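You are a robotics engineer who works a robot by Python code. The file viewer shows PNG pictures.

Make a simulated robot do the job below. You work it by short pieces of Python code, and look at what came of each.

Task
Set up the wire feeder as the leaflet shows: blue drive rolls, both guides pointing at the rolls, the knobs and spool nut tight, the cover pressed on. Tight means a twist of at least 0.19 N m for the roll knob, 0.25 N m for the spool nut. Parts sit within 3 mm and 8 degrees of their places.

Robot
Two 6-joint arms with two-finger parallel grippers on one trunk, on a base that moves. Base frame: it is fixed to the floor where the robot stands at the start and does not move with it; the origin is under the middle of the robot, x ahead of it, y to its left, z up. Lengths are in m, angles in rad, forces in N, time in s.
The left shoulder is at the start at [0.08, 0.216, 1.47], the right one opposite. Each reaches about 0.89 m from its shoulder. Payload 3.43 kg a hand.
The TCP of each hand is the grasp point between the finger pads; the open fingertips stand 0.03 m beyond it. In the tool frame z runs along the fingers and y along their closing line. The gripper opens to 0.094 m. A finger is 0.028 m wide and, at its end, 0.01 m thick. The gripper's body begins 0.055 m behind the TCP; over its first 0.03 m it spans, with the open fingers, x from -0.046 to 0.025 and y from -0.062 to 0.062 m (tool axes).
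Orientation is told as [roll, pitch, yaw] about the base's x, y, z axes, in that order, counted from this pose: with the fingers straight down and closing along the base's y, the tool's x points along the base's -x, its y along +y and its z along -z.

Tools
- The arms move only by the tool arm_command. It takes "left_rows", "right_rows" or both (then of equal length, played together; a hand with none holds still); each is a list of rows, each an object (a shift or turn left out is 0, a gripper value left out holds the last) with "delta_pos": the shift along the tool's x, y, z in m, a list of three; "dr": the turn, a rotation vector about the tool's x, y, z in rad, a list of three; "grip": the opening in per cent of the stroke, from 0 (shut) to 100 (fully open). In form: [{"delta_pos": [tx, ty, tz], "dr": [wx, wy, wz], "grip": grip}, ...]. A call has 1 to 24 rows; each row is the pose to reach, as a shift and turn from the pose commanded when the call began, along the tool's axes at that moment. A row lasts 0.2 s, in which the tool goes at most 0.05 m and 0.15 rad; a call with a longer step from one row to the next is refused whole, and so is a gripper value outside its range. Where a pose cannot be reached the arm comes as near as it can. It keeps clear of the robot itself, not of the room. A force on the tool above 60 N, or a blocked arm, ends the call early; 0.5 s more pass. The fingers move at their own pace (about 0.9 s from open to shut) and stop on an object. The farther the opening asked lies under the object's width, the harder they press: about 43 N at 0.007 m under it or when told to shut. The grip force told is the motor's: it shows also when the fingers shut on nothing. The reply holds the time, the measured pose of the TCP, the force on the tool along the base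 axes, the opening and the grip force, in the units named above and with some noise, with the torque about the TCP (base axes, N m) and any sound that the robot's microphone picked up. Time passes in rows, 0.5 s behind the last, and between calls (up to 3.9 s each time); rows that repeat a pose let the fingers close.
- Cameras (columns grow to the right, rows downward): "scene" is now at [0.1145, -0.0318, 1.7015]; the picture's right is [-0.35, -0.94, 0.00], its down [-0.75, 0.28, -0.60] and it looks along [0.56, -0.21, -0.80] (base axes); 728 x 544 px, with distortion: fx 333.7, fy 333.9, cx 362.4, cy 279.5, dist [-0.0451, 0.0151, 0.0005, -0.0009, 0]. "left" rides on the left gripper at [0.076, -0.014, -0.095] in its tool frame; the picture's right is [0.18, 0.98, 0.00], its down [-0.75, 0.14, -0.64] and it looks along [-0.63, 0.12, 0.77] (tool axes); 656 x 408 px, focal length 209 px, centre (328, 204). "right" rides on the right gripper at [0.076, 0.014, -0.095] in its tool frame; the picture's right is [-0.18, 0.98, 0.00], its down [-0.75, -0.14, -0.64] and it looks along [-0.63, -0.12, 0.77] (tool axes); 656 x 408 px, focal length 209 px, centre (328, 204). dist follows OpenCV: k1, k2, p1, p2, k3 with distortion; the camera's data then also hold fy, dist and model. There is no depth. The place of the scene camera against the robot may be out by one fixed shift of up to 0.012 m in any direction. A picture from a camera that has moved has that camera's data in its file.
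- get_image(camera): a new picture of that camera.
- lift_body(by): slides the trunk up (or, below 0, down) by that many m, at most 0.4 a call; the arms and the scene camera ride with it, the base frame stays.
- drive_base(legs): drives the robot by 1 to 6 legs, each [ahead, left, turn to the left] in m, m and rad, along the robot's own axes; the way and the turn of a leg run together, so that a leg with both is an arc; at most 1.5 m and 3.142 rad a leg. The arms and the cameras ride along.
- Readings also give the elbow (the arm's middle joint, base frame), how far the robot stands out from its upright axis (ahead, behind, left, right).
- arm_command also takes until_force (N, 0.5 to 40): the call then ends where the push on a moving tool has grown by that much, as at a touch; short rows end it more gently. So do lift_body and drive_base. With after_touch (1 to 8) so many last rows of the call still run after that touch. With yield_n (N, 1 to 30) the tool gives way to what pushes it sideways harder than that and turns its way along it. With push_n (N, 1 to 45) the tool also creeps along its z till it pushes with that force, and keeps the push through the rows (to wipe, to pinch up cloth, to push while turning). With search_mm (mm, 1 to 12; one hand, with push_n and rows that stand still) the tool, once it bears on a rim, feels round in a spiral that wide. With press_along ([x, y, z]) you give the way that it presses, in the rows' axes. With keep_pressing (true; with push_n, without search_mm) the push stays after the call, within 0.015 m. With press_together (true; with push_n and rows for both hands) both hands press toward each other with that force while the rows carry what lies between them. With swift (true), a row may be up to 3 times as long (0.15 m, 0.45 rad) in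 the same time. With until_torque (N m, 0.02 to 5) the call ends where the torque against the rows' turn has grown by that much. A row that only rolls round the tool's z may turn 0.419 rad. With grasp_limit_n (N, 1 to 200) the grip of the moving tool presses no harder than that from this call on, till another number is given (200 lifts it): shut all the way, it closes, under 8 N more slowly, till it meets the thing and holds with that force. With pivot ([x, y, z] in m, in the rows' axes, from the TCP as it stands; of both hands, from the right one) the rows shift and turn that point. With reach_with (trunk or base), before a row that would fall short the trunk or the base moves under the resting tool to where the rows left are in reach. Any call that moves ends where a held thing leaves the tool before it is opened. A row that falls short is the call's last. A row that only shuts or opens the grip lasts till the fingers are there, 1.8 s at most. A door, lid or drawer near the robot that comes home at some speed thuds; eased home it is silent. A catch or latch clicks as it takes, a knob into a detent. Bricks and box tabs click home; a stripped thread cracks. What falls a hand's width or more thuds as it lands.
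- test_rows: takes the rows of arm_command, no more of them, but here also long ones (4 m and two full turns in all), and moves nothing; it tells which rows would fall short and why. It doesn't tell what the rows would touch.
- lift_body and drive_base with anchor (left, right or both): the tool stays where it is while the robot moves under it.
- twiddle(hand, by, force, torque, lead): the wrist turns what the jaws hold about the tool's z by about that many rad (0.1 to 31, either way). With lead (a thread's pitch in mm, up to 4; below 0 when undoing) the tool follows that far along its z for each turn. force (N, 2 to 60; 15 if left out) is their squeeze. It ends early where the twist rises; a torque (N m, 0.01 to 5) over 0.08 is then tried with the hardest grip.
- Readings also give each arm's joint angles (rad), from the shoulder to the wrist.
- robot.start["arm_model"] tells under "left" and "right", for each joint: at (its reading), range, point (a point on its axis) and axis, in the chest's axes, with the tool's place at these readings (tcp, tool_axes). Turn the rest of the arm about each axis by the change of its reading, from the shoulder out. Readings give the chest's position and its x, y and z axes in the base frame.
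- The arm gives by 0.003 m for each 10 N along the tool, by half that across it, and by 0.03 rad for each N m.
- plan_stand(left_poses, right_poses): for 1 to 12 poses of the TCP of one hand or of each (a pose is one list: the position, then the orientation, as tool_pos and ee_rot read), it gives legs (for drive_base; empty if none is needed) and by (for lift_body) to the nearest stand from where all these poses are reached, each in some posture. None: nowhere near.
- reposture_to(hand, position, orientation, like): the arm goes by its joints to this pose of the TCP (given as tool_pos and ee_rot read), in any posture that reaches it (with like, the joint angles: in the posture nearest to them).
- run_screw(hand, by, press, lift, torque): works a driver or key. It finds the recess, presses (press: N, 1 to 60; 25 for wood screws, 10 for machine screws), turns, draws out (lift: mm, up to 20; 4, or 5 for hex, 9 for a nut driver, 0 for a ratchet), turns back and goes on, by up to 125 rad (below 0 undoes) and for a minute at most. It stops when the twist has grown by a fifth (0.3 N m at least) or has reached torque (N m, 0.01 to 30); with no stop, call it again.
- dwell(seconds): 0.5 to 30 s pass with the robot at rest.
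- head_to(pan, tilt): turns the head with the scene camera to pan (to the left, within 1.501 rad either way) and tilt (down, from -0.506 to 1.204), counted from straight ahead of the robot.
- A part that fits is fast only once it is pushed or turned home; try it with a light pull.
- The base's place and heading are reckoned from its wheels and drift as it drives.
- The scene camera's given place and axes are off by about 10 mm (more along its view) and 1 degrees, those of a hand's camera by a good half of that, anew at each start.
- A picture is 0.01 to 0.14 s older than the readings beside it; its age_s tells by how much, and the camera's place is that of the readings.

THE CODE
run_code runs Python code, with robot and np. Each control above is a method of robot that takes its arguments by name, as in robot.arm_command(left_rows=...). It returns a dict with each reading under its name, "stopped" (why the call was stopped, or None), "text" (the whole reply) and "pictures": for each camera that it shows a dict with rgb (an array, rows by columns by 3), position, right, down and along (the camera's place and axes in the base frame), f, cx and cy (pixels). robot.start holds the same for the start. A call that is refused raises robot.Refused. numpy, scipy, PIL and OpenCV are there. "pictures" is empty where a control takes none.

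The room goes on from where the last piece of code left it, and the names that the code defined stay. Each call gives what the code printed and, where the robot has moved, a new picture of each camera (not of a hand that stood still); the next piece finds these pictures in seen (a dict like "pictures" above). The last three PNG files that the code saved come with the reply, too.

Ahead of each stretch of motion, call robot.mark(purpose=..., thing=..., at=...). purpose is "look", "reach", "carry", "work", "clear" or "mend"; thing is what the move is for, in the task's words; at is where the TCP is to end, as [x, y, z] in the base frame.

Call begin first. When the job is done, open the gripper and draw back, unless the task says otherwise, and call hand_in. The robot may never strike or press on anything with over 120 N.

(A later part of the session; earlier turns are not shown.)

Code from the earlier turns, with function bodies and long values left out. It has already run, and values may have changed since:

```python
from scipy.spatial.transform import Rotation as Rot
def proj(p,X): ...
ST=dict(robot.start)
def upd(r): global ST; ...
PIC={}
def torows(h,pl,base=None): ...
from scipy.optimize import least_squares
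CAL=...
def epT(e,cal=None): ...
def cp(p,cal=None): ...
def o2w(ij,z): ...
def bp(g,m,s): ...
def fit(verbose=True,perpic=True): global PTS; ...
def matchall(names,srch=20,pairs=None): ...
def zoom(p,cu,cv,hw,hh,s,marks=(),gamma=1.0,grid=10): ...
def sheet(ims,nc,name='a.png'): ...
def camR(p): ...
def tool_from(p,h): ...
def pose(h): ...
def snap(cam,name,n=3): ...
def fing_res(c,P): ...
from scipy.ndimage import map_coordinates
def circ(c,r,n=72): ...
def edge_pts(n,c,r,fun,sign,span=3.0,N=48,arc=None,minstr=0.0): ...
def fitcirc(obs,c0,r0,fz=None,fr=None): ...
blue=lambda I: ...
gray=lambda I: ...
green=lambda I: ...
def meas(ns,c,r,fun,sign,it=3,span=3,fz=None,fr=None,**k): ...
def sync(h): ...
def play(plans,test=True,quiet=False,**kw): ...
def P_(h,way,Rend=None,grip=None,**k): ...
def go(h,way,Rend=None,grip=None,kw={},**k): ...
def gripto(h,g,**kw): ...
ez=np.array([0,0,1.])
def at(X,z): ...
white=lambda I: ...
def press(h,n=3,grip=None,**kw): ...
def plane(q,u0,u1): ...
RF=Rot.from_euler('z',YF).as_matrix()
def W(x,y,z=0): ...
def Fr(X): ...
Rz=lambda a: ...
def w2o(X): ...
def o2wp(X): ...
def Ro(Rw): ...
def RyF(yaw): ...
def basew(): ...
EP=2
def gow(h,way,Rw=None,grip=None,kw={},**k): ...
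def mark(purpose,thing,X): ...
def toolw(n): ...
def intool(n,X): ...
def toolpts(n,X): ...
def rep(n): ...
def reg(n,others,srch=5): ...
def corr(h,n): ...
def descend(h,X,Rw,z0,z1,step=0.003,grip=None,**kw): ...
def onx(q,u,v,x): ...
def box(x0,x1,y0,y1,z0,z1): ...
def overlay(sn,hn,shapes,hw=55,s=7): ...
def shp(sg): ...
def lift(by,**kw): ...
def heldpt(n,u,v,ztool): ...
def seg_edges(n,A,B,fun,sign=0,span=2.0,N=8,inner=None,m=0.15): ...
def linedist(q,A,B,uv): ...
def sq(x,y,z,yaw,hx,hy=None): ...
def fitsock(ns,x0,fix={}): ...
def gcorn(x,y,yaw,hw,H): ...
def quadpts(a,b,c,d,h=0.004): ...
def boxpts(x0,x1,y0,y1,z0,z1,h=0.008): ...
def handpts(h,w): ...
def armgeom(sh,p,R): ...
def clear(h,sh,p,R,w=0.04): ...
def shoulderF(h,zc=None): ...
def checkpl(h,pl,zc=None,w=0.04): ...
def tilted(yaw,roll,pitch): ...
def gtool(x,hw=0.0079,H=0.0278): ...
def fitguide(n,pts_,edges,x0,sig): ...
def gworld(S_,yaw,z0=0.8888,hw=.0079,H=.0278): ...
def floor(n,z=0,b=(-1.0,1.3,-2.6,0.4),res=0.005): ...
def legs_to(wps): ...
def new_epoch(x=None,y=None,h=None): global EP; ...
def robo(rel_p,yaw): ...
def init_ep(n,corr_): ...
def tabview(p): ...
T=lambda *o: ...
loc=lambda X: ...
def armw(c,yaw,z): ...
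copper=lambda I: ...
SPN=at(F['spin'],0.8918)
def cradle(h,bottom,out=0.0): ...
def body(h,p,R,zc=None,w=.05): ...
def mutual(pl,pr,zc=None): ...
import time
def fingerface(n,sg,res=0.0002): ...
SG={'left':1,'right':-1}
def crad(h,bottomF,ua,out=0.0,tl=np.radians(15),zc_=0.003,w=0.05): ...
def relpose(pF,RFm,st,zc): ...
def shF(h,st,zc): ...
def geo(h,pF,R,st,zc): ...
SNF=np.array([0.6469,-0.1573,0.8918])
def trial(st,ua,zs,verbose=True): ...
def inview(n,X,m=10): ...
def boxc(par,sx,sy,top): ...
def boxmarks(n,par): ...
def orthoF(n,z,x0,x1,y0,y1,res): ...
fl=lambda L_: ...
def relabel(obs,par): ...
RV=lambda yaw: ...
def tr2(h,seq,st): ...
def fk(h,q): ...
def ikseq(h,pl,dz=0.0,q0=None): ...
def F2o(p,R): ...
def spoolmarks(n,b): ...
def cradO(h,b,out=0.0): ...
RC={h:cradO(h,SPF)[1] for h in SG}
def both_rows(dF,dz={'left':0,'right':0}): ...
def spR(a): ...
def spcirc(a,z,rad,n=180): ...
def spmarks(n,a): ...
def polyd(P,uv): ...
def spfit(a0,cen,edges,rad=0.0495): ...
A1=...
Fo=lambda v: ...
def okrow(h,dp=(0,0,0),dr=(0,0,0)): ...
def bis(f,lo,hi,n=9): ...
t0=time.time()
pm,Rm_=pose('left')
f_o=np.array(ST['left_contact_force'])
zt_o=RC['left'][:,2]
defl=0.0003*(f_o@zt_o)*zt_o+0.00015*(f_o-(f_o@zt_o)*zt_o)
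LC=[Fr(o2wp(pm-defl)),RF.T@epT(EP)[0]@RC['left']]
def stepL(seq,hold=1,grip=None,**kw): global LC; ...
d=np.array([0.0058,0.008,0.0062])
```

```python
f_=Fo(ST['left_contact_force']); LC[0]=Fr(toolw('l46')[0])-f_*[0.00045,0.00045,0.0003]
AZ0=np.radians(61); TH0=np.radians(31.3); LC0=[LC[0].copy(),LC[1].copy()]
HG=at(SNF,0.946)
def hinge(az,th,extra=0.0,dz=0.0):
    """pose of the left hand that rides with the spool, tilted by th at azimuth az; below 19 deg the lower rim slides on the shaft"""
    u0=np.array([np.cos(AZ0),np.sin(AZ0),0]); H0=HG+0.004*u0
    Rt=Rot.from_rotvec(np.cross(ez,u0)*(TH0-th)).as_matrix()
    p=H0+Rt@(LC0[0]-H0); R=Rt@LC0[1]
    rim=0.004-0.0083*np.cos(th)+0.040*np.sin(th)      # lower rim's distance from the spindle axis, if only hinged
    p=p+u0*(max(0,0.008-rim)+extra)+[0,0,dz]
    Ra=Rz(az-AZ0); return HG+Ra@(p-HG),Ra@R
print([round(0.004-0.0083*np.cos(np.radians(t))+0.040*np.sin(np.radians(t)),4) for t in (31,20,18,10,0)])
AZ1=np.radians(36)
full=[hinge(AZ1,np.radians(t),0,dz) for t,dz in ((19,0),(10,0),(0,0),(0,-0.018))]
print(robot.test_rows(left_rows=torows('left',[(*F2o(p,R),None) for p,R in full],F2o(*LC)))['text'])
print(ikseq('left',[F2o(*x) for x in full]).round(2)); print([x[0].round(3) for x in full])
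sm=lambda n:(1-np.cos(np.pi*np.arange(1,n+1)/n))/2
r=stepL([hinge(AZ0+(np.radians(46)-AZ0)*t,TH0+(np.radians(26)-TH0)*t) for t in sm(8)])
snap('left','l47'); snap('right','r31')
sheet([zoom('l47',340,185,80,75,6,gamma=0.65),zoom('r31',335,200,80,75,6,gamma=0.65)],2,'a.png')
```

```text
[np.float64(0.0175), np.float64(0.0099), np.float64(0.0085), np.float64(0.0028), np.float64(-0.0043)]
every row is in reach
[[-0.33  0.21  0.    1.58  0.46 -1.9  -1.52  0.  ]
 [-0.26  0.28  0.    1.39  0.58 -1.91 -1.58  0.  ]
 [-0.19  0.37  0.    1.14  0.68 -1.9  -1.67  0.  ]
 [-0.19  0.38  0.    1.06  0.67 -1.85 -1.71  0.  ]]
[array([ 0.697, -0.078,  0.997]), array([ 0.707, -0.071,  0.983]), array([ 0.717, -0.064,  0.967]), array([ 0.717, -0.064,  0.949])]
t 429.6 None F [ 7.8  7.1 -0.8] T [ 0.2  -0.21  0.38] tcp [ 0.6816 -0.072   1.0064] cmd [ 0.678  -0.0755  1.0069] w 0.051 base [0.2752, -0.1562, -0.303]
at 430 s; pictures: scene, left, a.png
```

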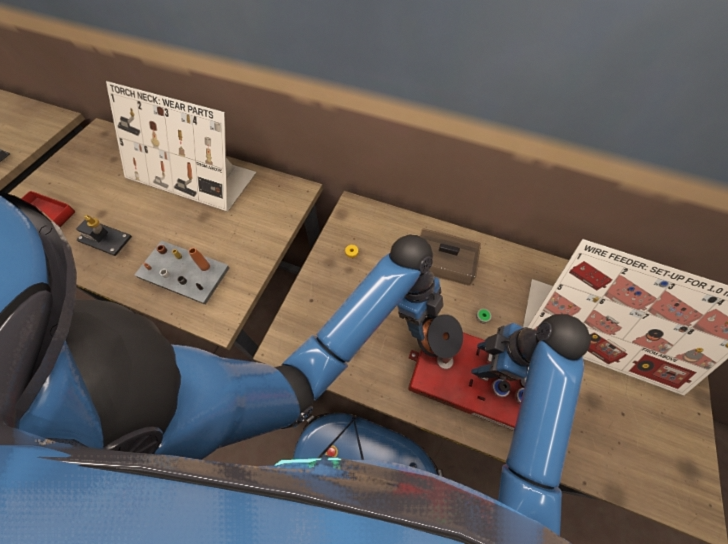

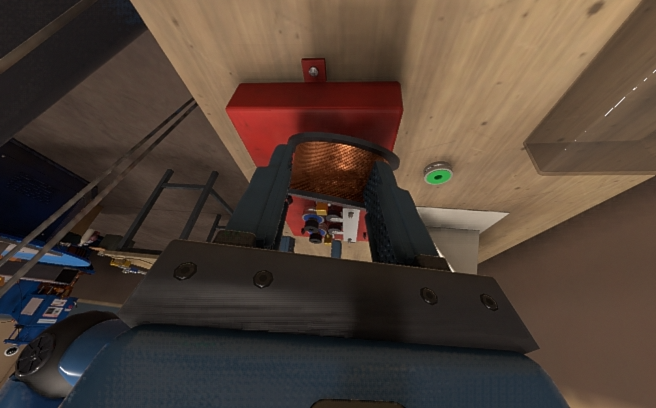

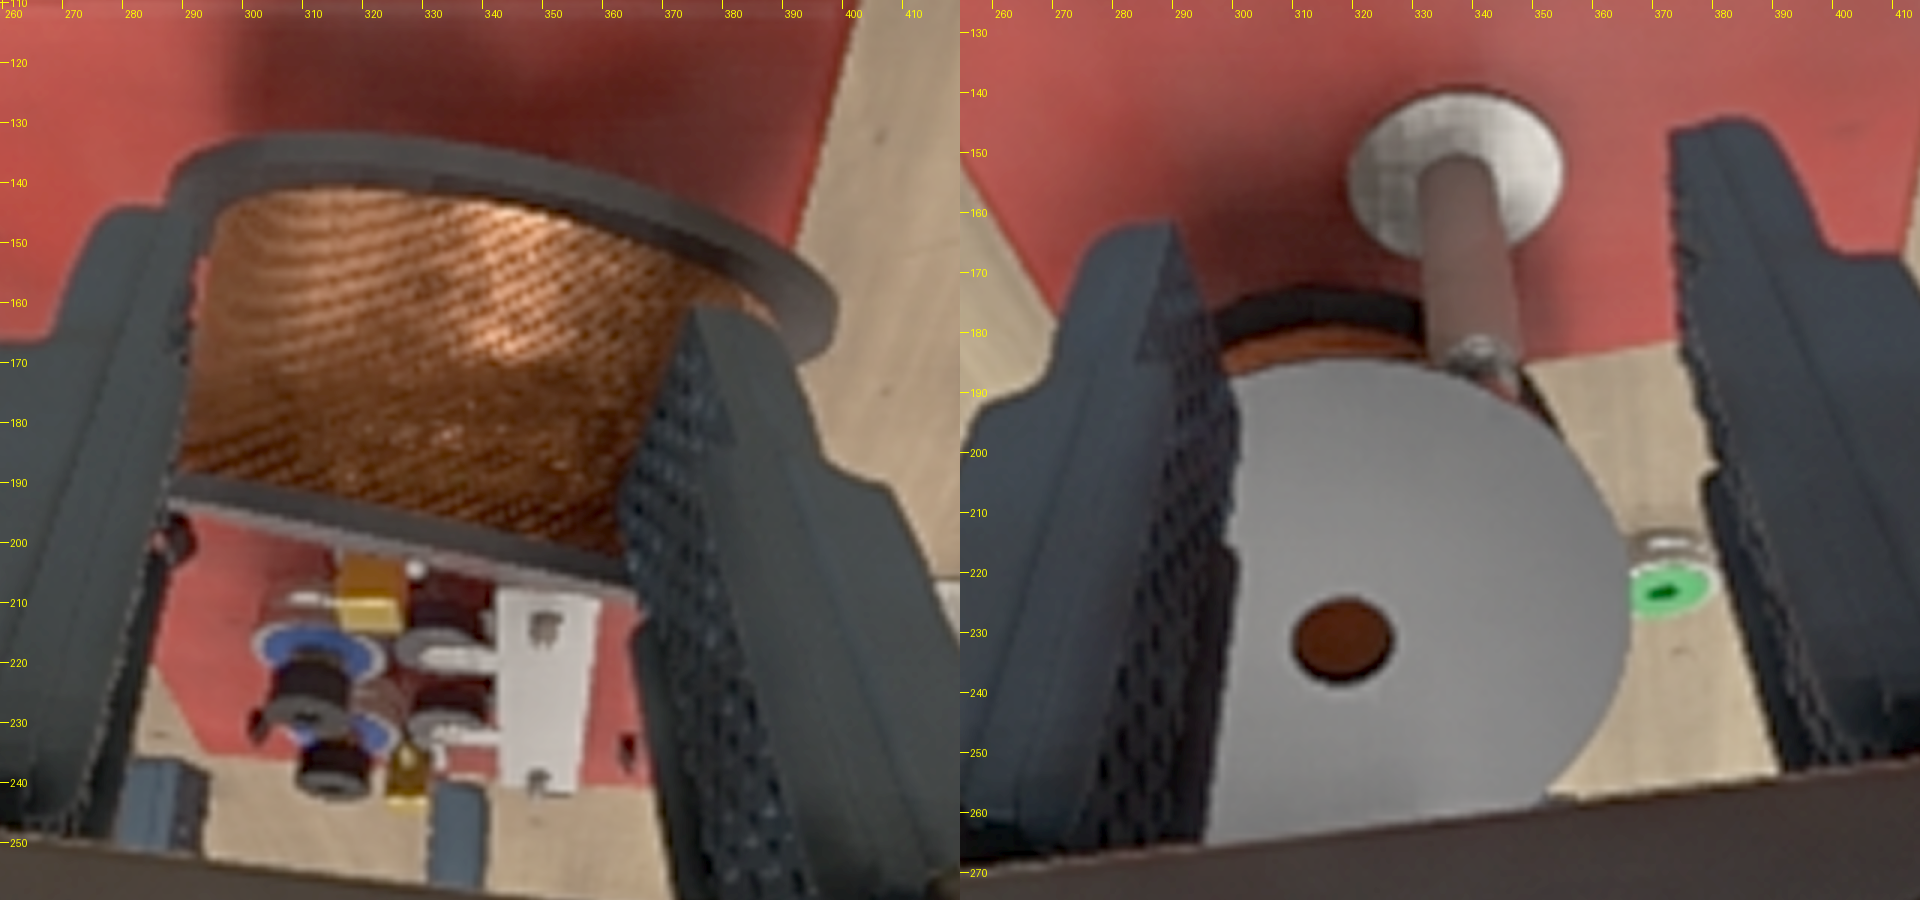

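```python
snap('scene','s24')
reg('s24',['s19','s21','s23'],6); reg('l47',['s19','s21','l40','l46'],8); reg('r31',['s19','s21','r30'],6)
from scipy.ndimage import gaussian_filter
def autofit(a,ns,rad=0.0495,it=3,span=3,show_=True):
    """refine the spool pose on the edges of its top flange and hole"""
    for k in range(it):
        E=[]
        for n in ns:
            im=gaussian_filter(PIC[n]['rgb'].astype(float),(0.6,0.6,0))
            for z,rr in ((.045,rad),(.045,.0089),(0.0,rad)):
                C=spcirc(a,z,rr,49); P=proj(cp(n),C); Tn=np.gradient(P,axis=0); N=np.c_[Tn[:,1],-Tn[:,0]]; N/=np.linalg.norm(N,axis=1)[:,None]
                for p_,n_,X in zip(P[:-1],N[:-1],C[:-1]):
                    if z==0 and ((X-RF@a[:3])@(cp(n)['position']-X))<0.3*rad*np.linalg.norm(cp(n)['position']-X): continue
                    s_=np.arange(-span,span+.01,0.25); Q=p_+s_[:,None]*n_
                    col=np.stack([map_coordinates(im[...,c],[Q[:,1],Q[:,0]],order=1) for c in range(3)],1)
                    gr=lambda c_:(np.ptp(c_)<0.16*c_.mean()+3) and c_[2]<c_[0]*1.13+2
                    if gr(col[0])==gr(col[-1]): continue
                    o=col[0] if gr(col[-1]) else col[-1]
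                    if o[2]>o[0]: continue
                    g_=np.linalg.norm(np.gradient(col,axis=0),axis=1); i=np.argmax(g_)
                    if 1<i<len(s_)-2 and g_[i]>2: E.append((n,z,rr,Q[i]))
        def f(x):
            cache={}; res=[]
            for n,z,rr,q_ in E:
                if (n,z,rr) not in cache: cache[n,z,rr]=proj(cp(n),spcirc(x,z,rr))
                res.append(polyd(cache[n,z,rr],q_))
            return np.array(res)
        s=least_squares(f,a,x_scale=[1e-3]*3+[1e-2]*2,loss='cauchy',f_scale=0.4); a=s.x
    ax=RF.T@spR(a)[:,2]; print('spool',a.round(4),'tilt %.1f az %.0f'%(np.degrees(np.arccos(ax[2])),np.degrees(np.arctan2(-ax[1],-ax[0]))),'n',len(E),'med',np.median(np.abs(s.fun)).round(2)); return a
def contacts(a,n):
    tL,RL=toolw(n); Rs=RF.T@spR(a)
    for sg in (1,-1):
        P=Fr(tL)+RF.T@RL@[-.0125,sg*PIC[n]['w']/2,.03]; d=Rs.T@(P-a[:3]); print(' tip',sg,P.round(4),'axial %.4f radial %.4f az %.0f'%(d[2],np.hypot(*d[:2]),np.degrees(np.arctan2(d[1],d[0]))))
    d=Rs.T@(HG-a[:3]); print(' stud axial %.4f radial %.4f az %.0f'%(d[2],np.hypot(*d[:2]),np.degrees(np.arctan2(d[1],d[0]))%360))
    B=Fr(spcirc(a,0,0.0495)); print(' low rim z %.4f, rim to axis %.4f'%(B[:,2].min(),np.linalg.norm(B[:,:2]-SNF[:2],axis=1).min()),'COM',(a[:3]+Rs[:,2]*.0225).round(4))
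A2=spfit(A1,[('r31',(318.4,231.4))],[('r31',.045,[(300,187.5),(320,184.2),(340,188.5),(358,203),(366.3,225),(363,243),(353,256)]),('l47',0,[(288,143),(300,133.5),(320,131.5),(350,135.5),(380,146),(398,159)]),('l47',.045,[(295,195.8),(330,202.5),(360,209),(295,194.2),(330,200),(360,206.5)]),('r31',0,[(300,175),(315,172),(330,174)])])
A2=autofit(A2,['r31','s24','l47']); contacts(A2,'l47')
sheet([zoom('l47',340,185,80,75,6,gamma=0.65,marks=spmarks('l47',A2)),zoom('r31',335,200,80,75,6,gamma=0.65,marks=spmarks('r31',A2)),zoom('s24',445,345,40,37,12,gamma=0.7,marks=spmarks('s24',A2))],2,'a.png')
```

```text
s24 matches [108, 108, 113] corr [-0.      0.0001  0.0001  0.0002 -0.0006  0.0004] zt 0.8399
l47 matches [61, 59, 32, 63] corr [-0.0007 -0.0002 -0.0002 -0.0014  0.0007 -0.0014] zt 0.8399
r31 matches [17, 11, 64] corr [ 0.001   0.0005 -0.0003 -0.0012  0.0003  0.0012] zt 0.8398
[ 0.6819 -0.1117  0.9325  0.5069 -0.1404] [-0.  -0.2 -0.5 -0.6 -0.3  0.6  0.3 -0.5 -0.3  0.2  1.1 -0.3 -0.4  0.9  0.4 -0.   0.4 -0.4  0.  -0.7 -0.2  0.2  0.4  0.4]
spool [ 0.6821 -0.1125  0.9326  0.4937 -0.1456] tilt 29.5 az 74 n 213 med 0.23
 tip 1 [ 0.7009 -0.0989  0.9822] axial 0.0341 radial 0.0428 az 54
 tip -1 [ 0.6515 -0.0865  0.9841] axial 0.0368 radial 0.0539 az 116
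 stud axial 0.0377 radial 0.0448 az 226
 low rim z 0.9083, rim to axis 0.0131 COM [ 0.6789 -0.1231  0.9522]
at 430 s; pictures: a.png
```

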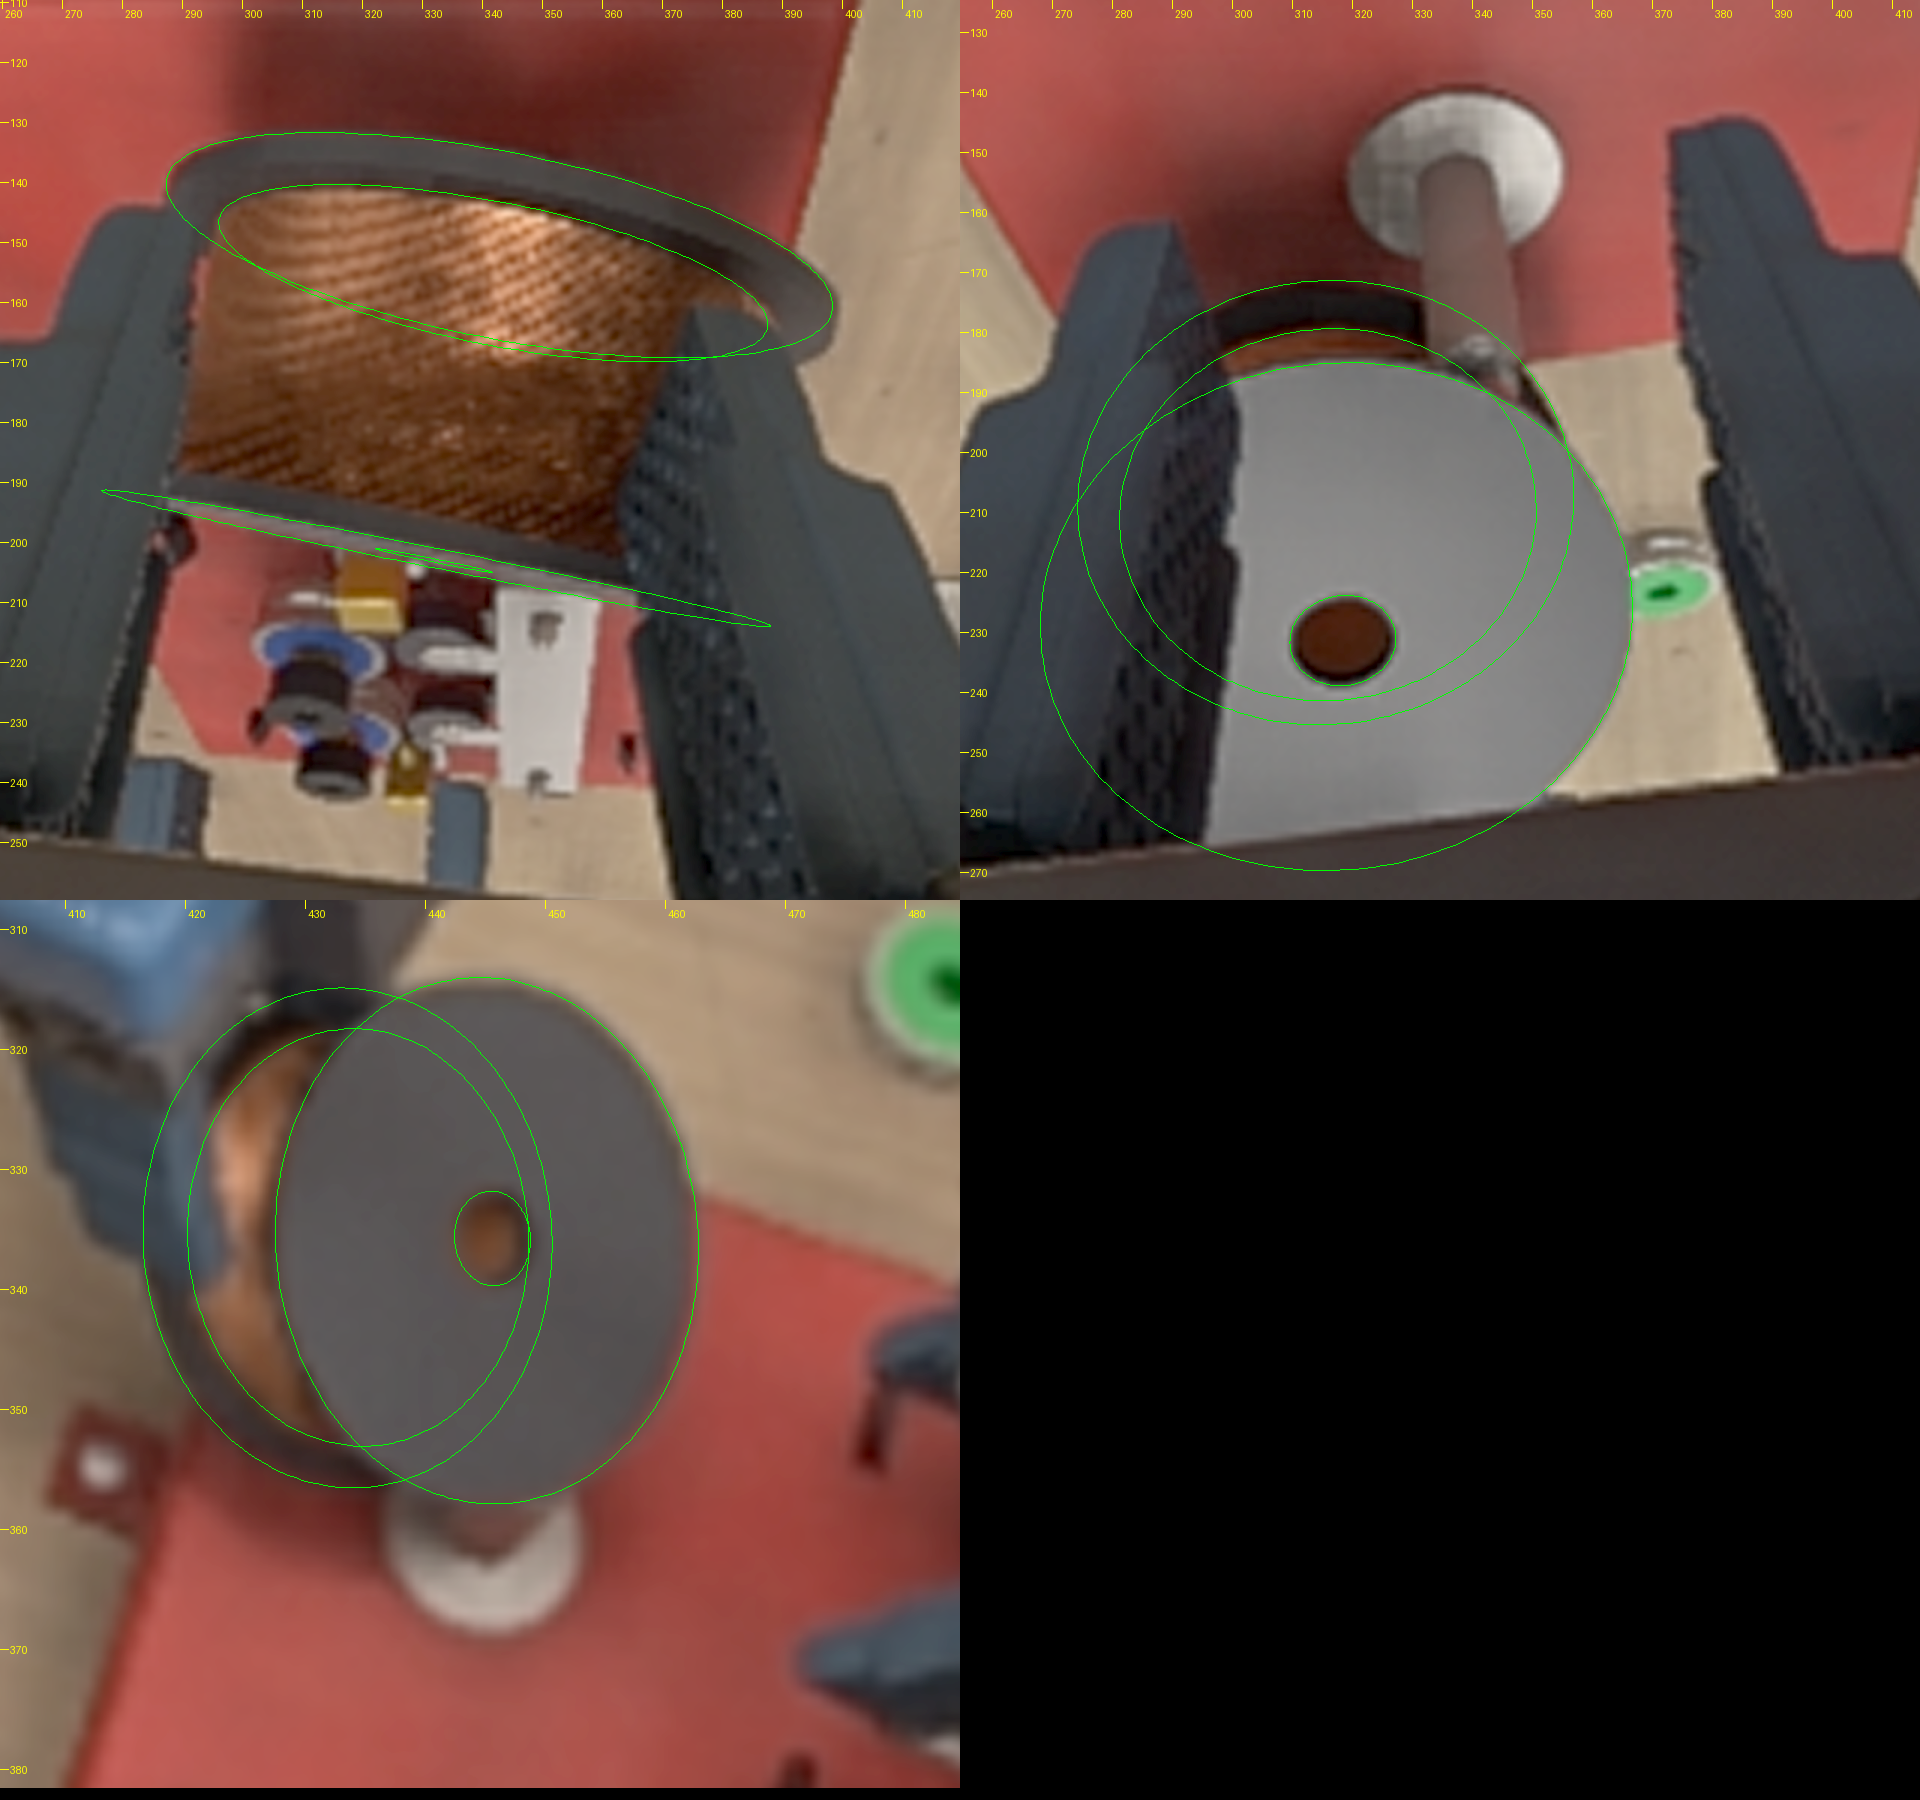

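```python
AZ1=np.radians(38)
def arcseq(a0,t0,a1,t1,n,e0=0,e1=0,z0=0,z1=0): return [hinge(np.radians(a0+(a1-a0)*t),np.radians(t0+(t1-t0)*t),e0+(e1-e0)*t,z0+(z1-z0)*t) for t in sm(n)]
r=stepL(arcseq(46,26,38,18,7))
f_=Fo(r['left_contact_force']); H_=np.hypot(*f_[:2])
if 6<H_<18: r=stepL(arcseq(38,18,38,11,6))
snap('left','l48'); snap('right','r32'); snap('scene','s25')
reg('s25',['s19','s23','s24'],6); reg('l48',['s19','s21','l40','l47'],8); reg('r32',['s19','s21','r30'],6)
sheet([zoom('l48',340,185,80,75,6,gamma=0.65),zoom('r32',325,200,80,75,6,gamma=0.65),zoom('s25',445,340,40,37,12,gamma=0.7)],2,'a.png')
```

```text
t 431.4 None F [ 7.6  7.2 -1. ] T [ 0.19 -0.13  0.36] tcp [ 0.7005 -0.0724  0.993 ] cmd [ 0.6952 -0.0758  0.9957] w 0.051 base [0.2752, -0.1562, -0.303]
t 432.8 None F [ 1.3  1.5 -2.7] T [0.1  0.05 0.07] tcp [ 0.7045 -0.0684  0.9846] cmd [ 0.703  -0.0697  0.9851] w 0.0507 base [0.2751, -0.1563, -0.305]
s25 matches [76, 81, 81] corr [ 0.      0.      0.0002  0.0003 -0.0004  0.0004] zt 0.8398
l48 matches [40, 31, 27, 46] corr [-0.0002 -0.0006 -0.0002 -0.0001 -0.0002  0.0004] zt 0.8399
r32 matches [21, 13, 70] corr [ 0.001   0.0005 -0.0012 -0.0011 -0.0004  0.0002] zt 0.8399
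at 433 s; pictures: scene, left, a.png
```

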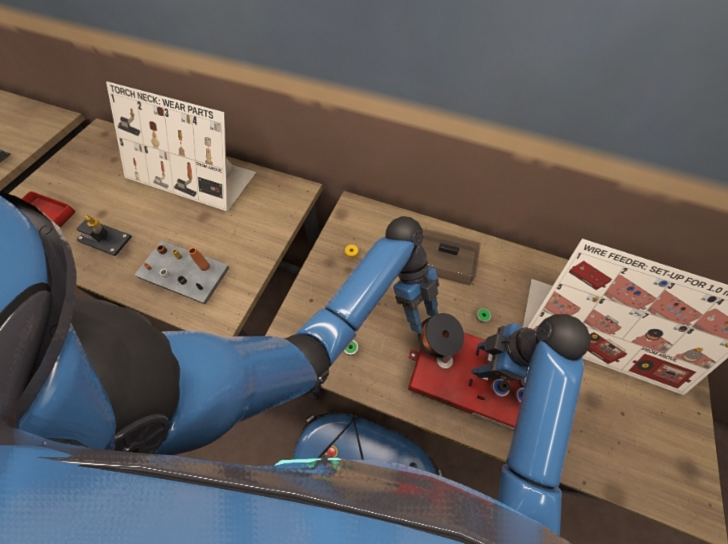

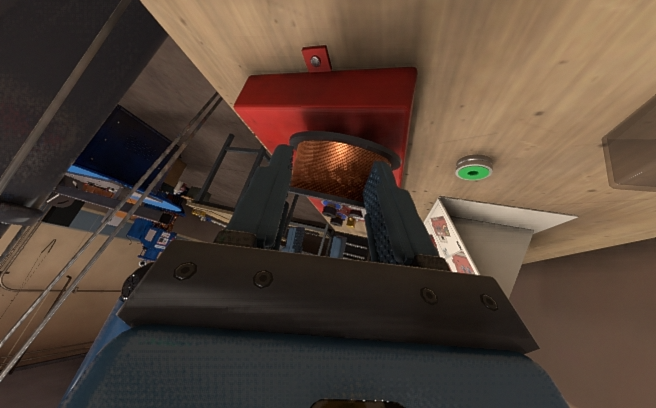

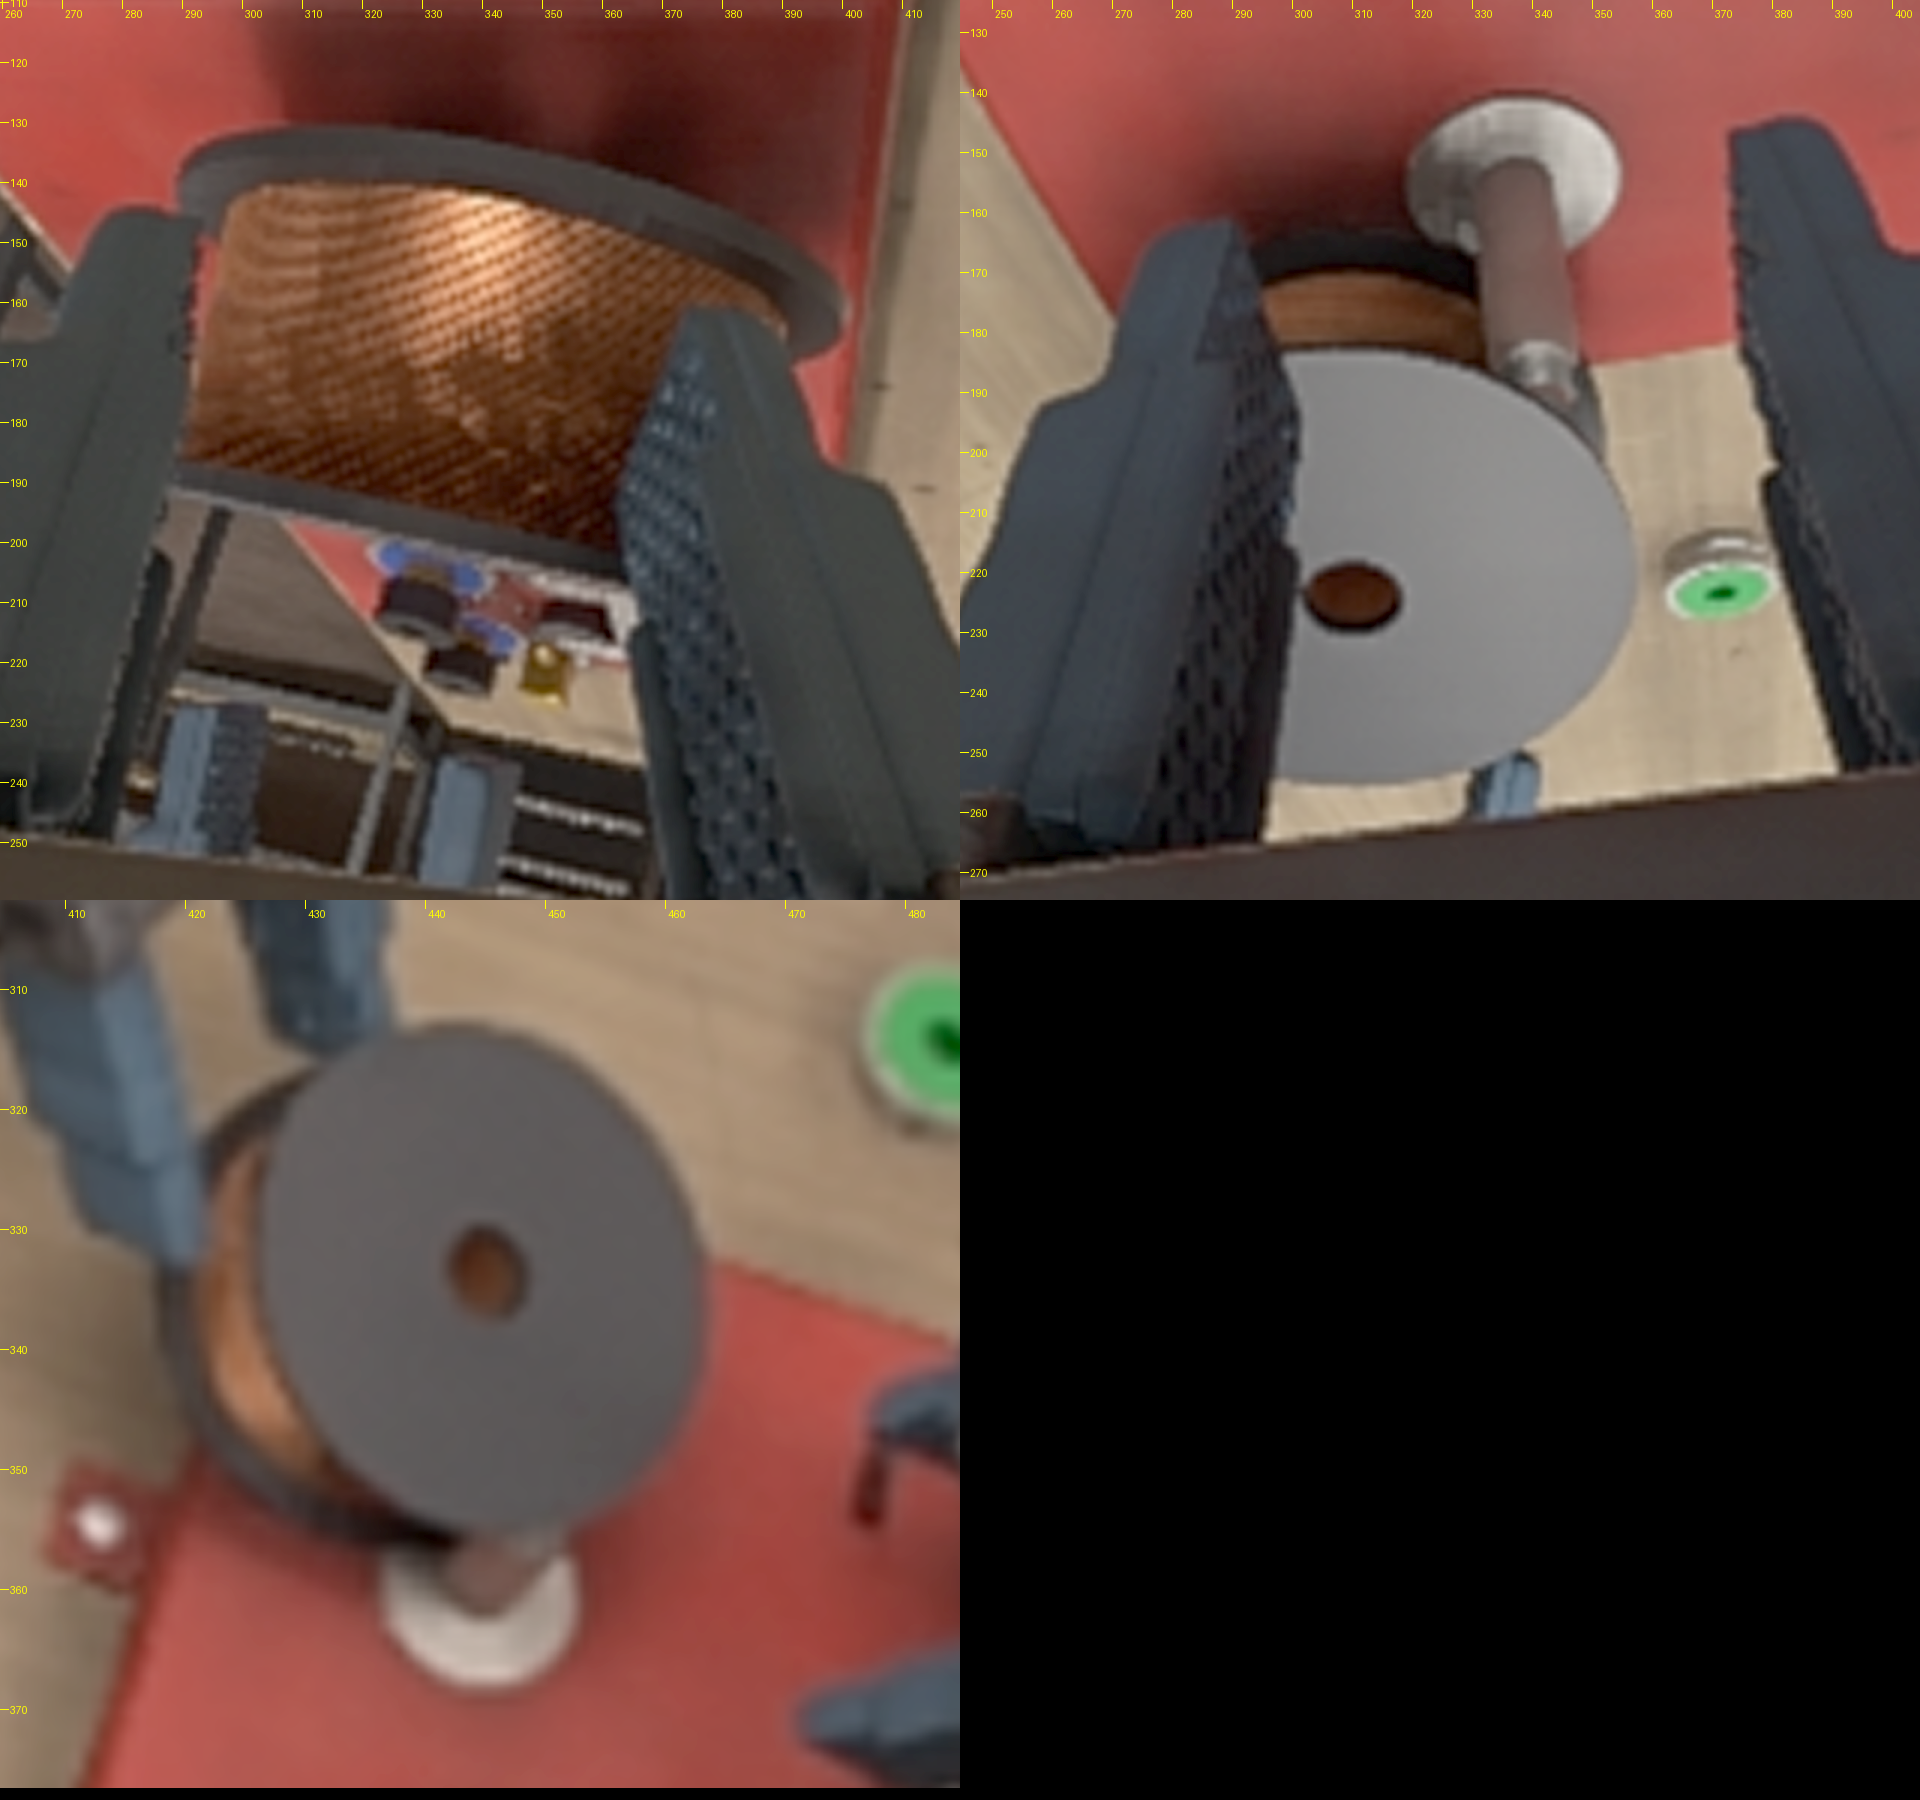

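```python
A3=spfit(A2,[('r32',(310.1,224)),('s25',(445.2,333.6))],[('r32',.045,[(300,182.7),(320,183.7),(340,191),(352,203),(357.3,221),(350,240),(332,252),(310,255.3)]),('l48',0,[(289,143),(300,133),(320,130.3),(350,134.5),(380,146),(400,161)]),('l48',.045,[(295,193.3),(330,200),(360,207),(295,192.2),(330,198.5),(360,205.5)]),('r32',0,[(296,165),(310,162.7)])])
A3=autofit(A3,['r32','s25','l48']); contacts(A3,'l48')
sheet([zoom('l48',340,185,80,75,6,gamma=0.65,marks=spmarks('l48',A3)),zoom('r32',325,200,80,75,6,gamma=0.65,marks=spmarks('r32',A3)+[proj(cp('r32'),circ(at(SPN,.947),.006))])],2,'a.png')
```

```text
[ 0.6858 -0.1179  0.9186  0.348  -0.0377] [ 0.1 -0.3 -0.7 -0.1 -0.   0.4 -0.3 -0.1  0.  -0.2  0.3  0.8 -1.7  1.4 -1.  -1.1  1.6 -0.5 -0.2 -0.3  0.1  0.5  1.1  0.4  0.3  0.2]
spool [ 0.6863 -0.1196  0.9187  0.3134 -0.0485] tilt 18.2 az 81 n 198 med 0.25
 tip 1 [ 0.7146 -0.1018  0.9622] axial 0.0344 radial 0.0426 az 45
 tip -1 [ 0.6689 -0.0813  0.9705] axial 0.0382 radial 0.0547 az 106
 stud axial 0.0394 radial 0.0466 az 216
 low rim z 0.9033, rim to axis 0.0067 COM [ 0.6853 -0.1265  0.9401]
at 433 s; pictures: a.png
```

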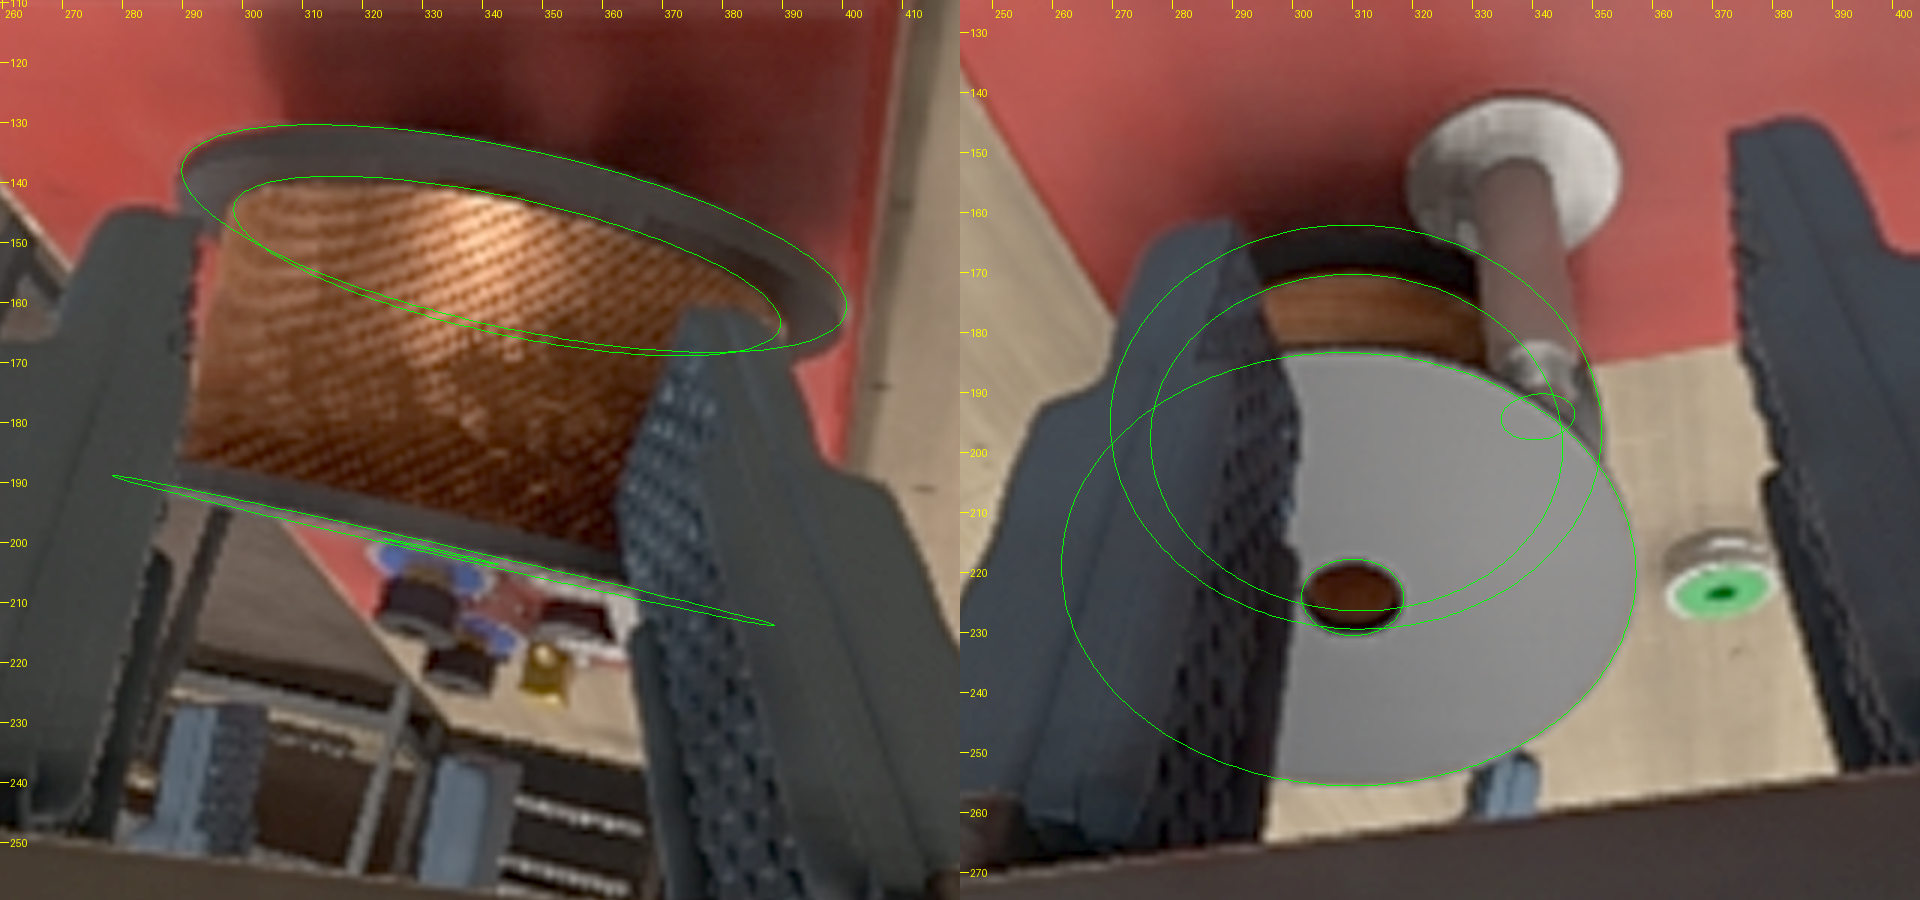

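```python
r=stepL(arcseq(38,11,38,1,8,0,-0.001))
f_=Fo(r['left_contact_force'])
snap('right','r33')
if np.linalg.norm(f_)<15: r=stepL(arcseq(38,1,38,0,9,-0.001,0.002,0,-0.022))
snap('left','l49'); snap('right','r34'); snap('scene','s26')
sheet([zoom('r33',325,200,80,75,6,gamma=0.65),zoom('r34',325,200,80,75,6,gamma=0.65),zoom('l49',340,185,80,75,6,gamma=0.65),zoom('s26',445,340,40,37,12,gamma=0.7)],2,'a.png')
```

```text
t 434.7 None F [ 0.9  1.  -5.9] T [0.19 0.04 0.07] tcp [ 0.7137 -0.0615  0.9667] cmd [ 0.7121 -0.0626  0.9689] w 0.0507 base [0.2751, -0.1562, -0.303]
t 437.0 None F [ 2.5  2.  -3.3] T [0.09 0.01 0.12] tcp [ 0.7178 -0.0589  0.9441] cmd [ 0.7153 -0.0601  0.9452] w 0.0507 base [0.2752, -0.1562, -0.303]
at 437 s; pictures: scene, left, a.png
```

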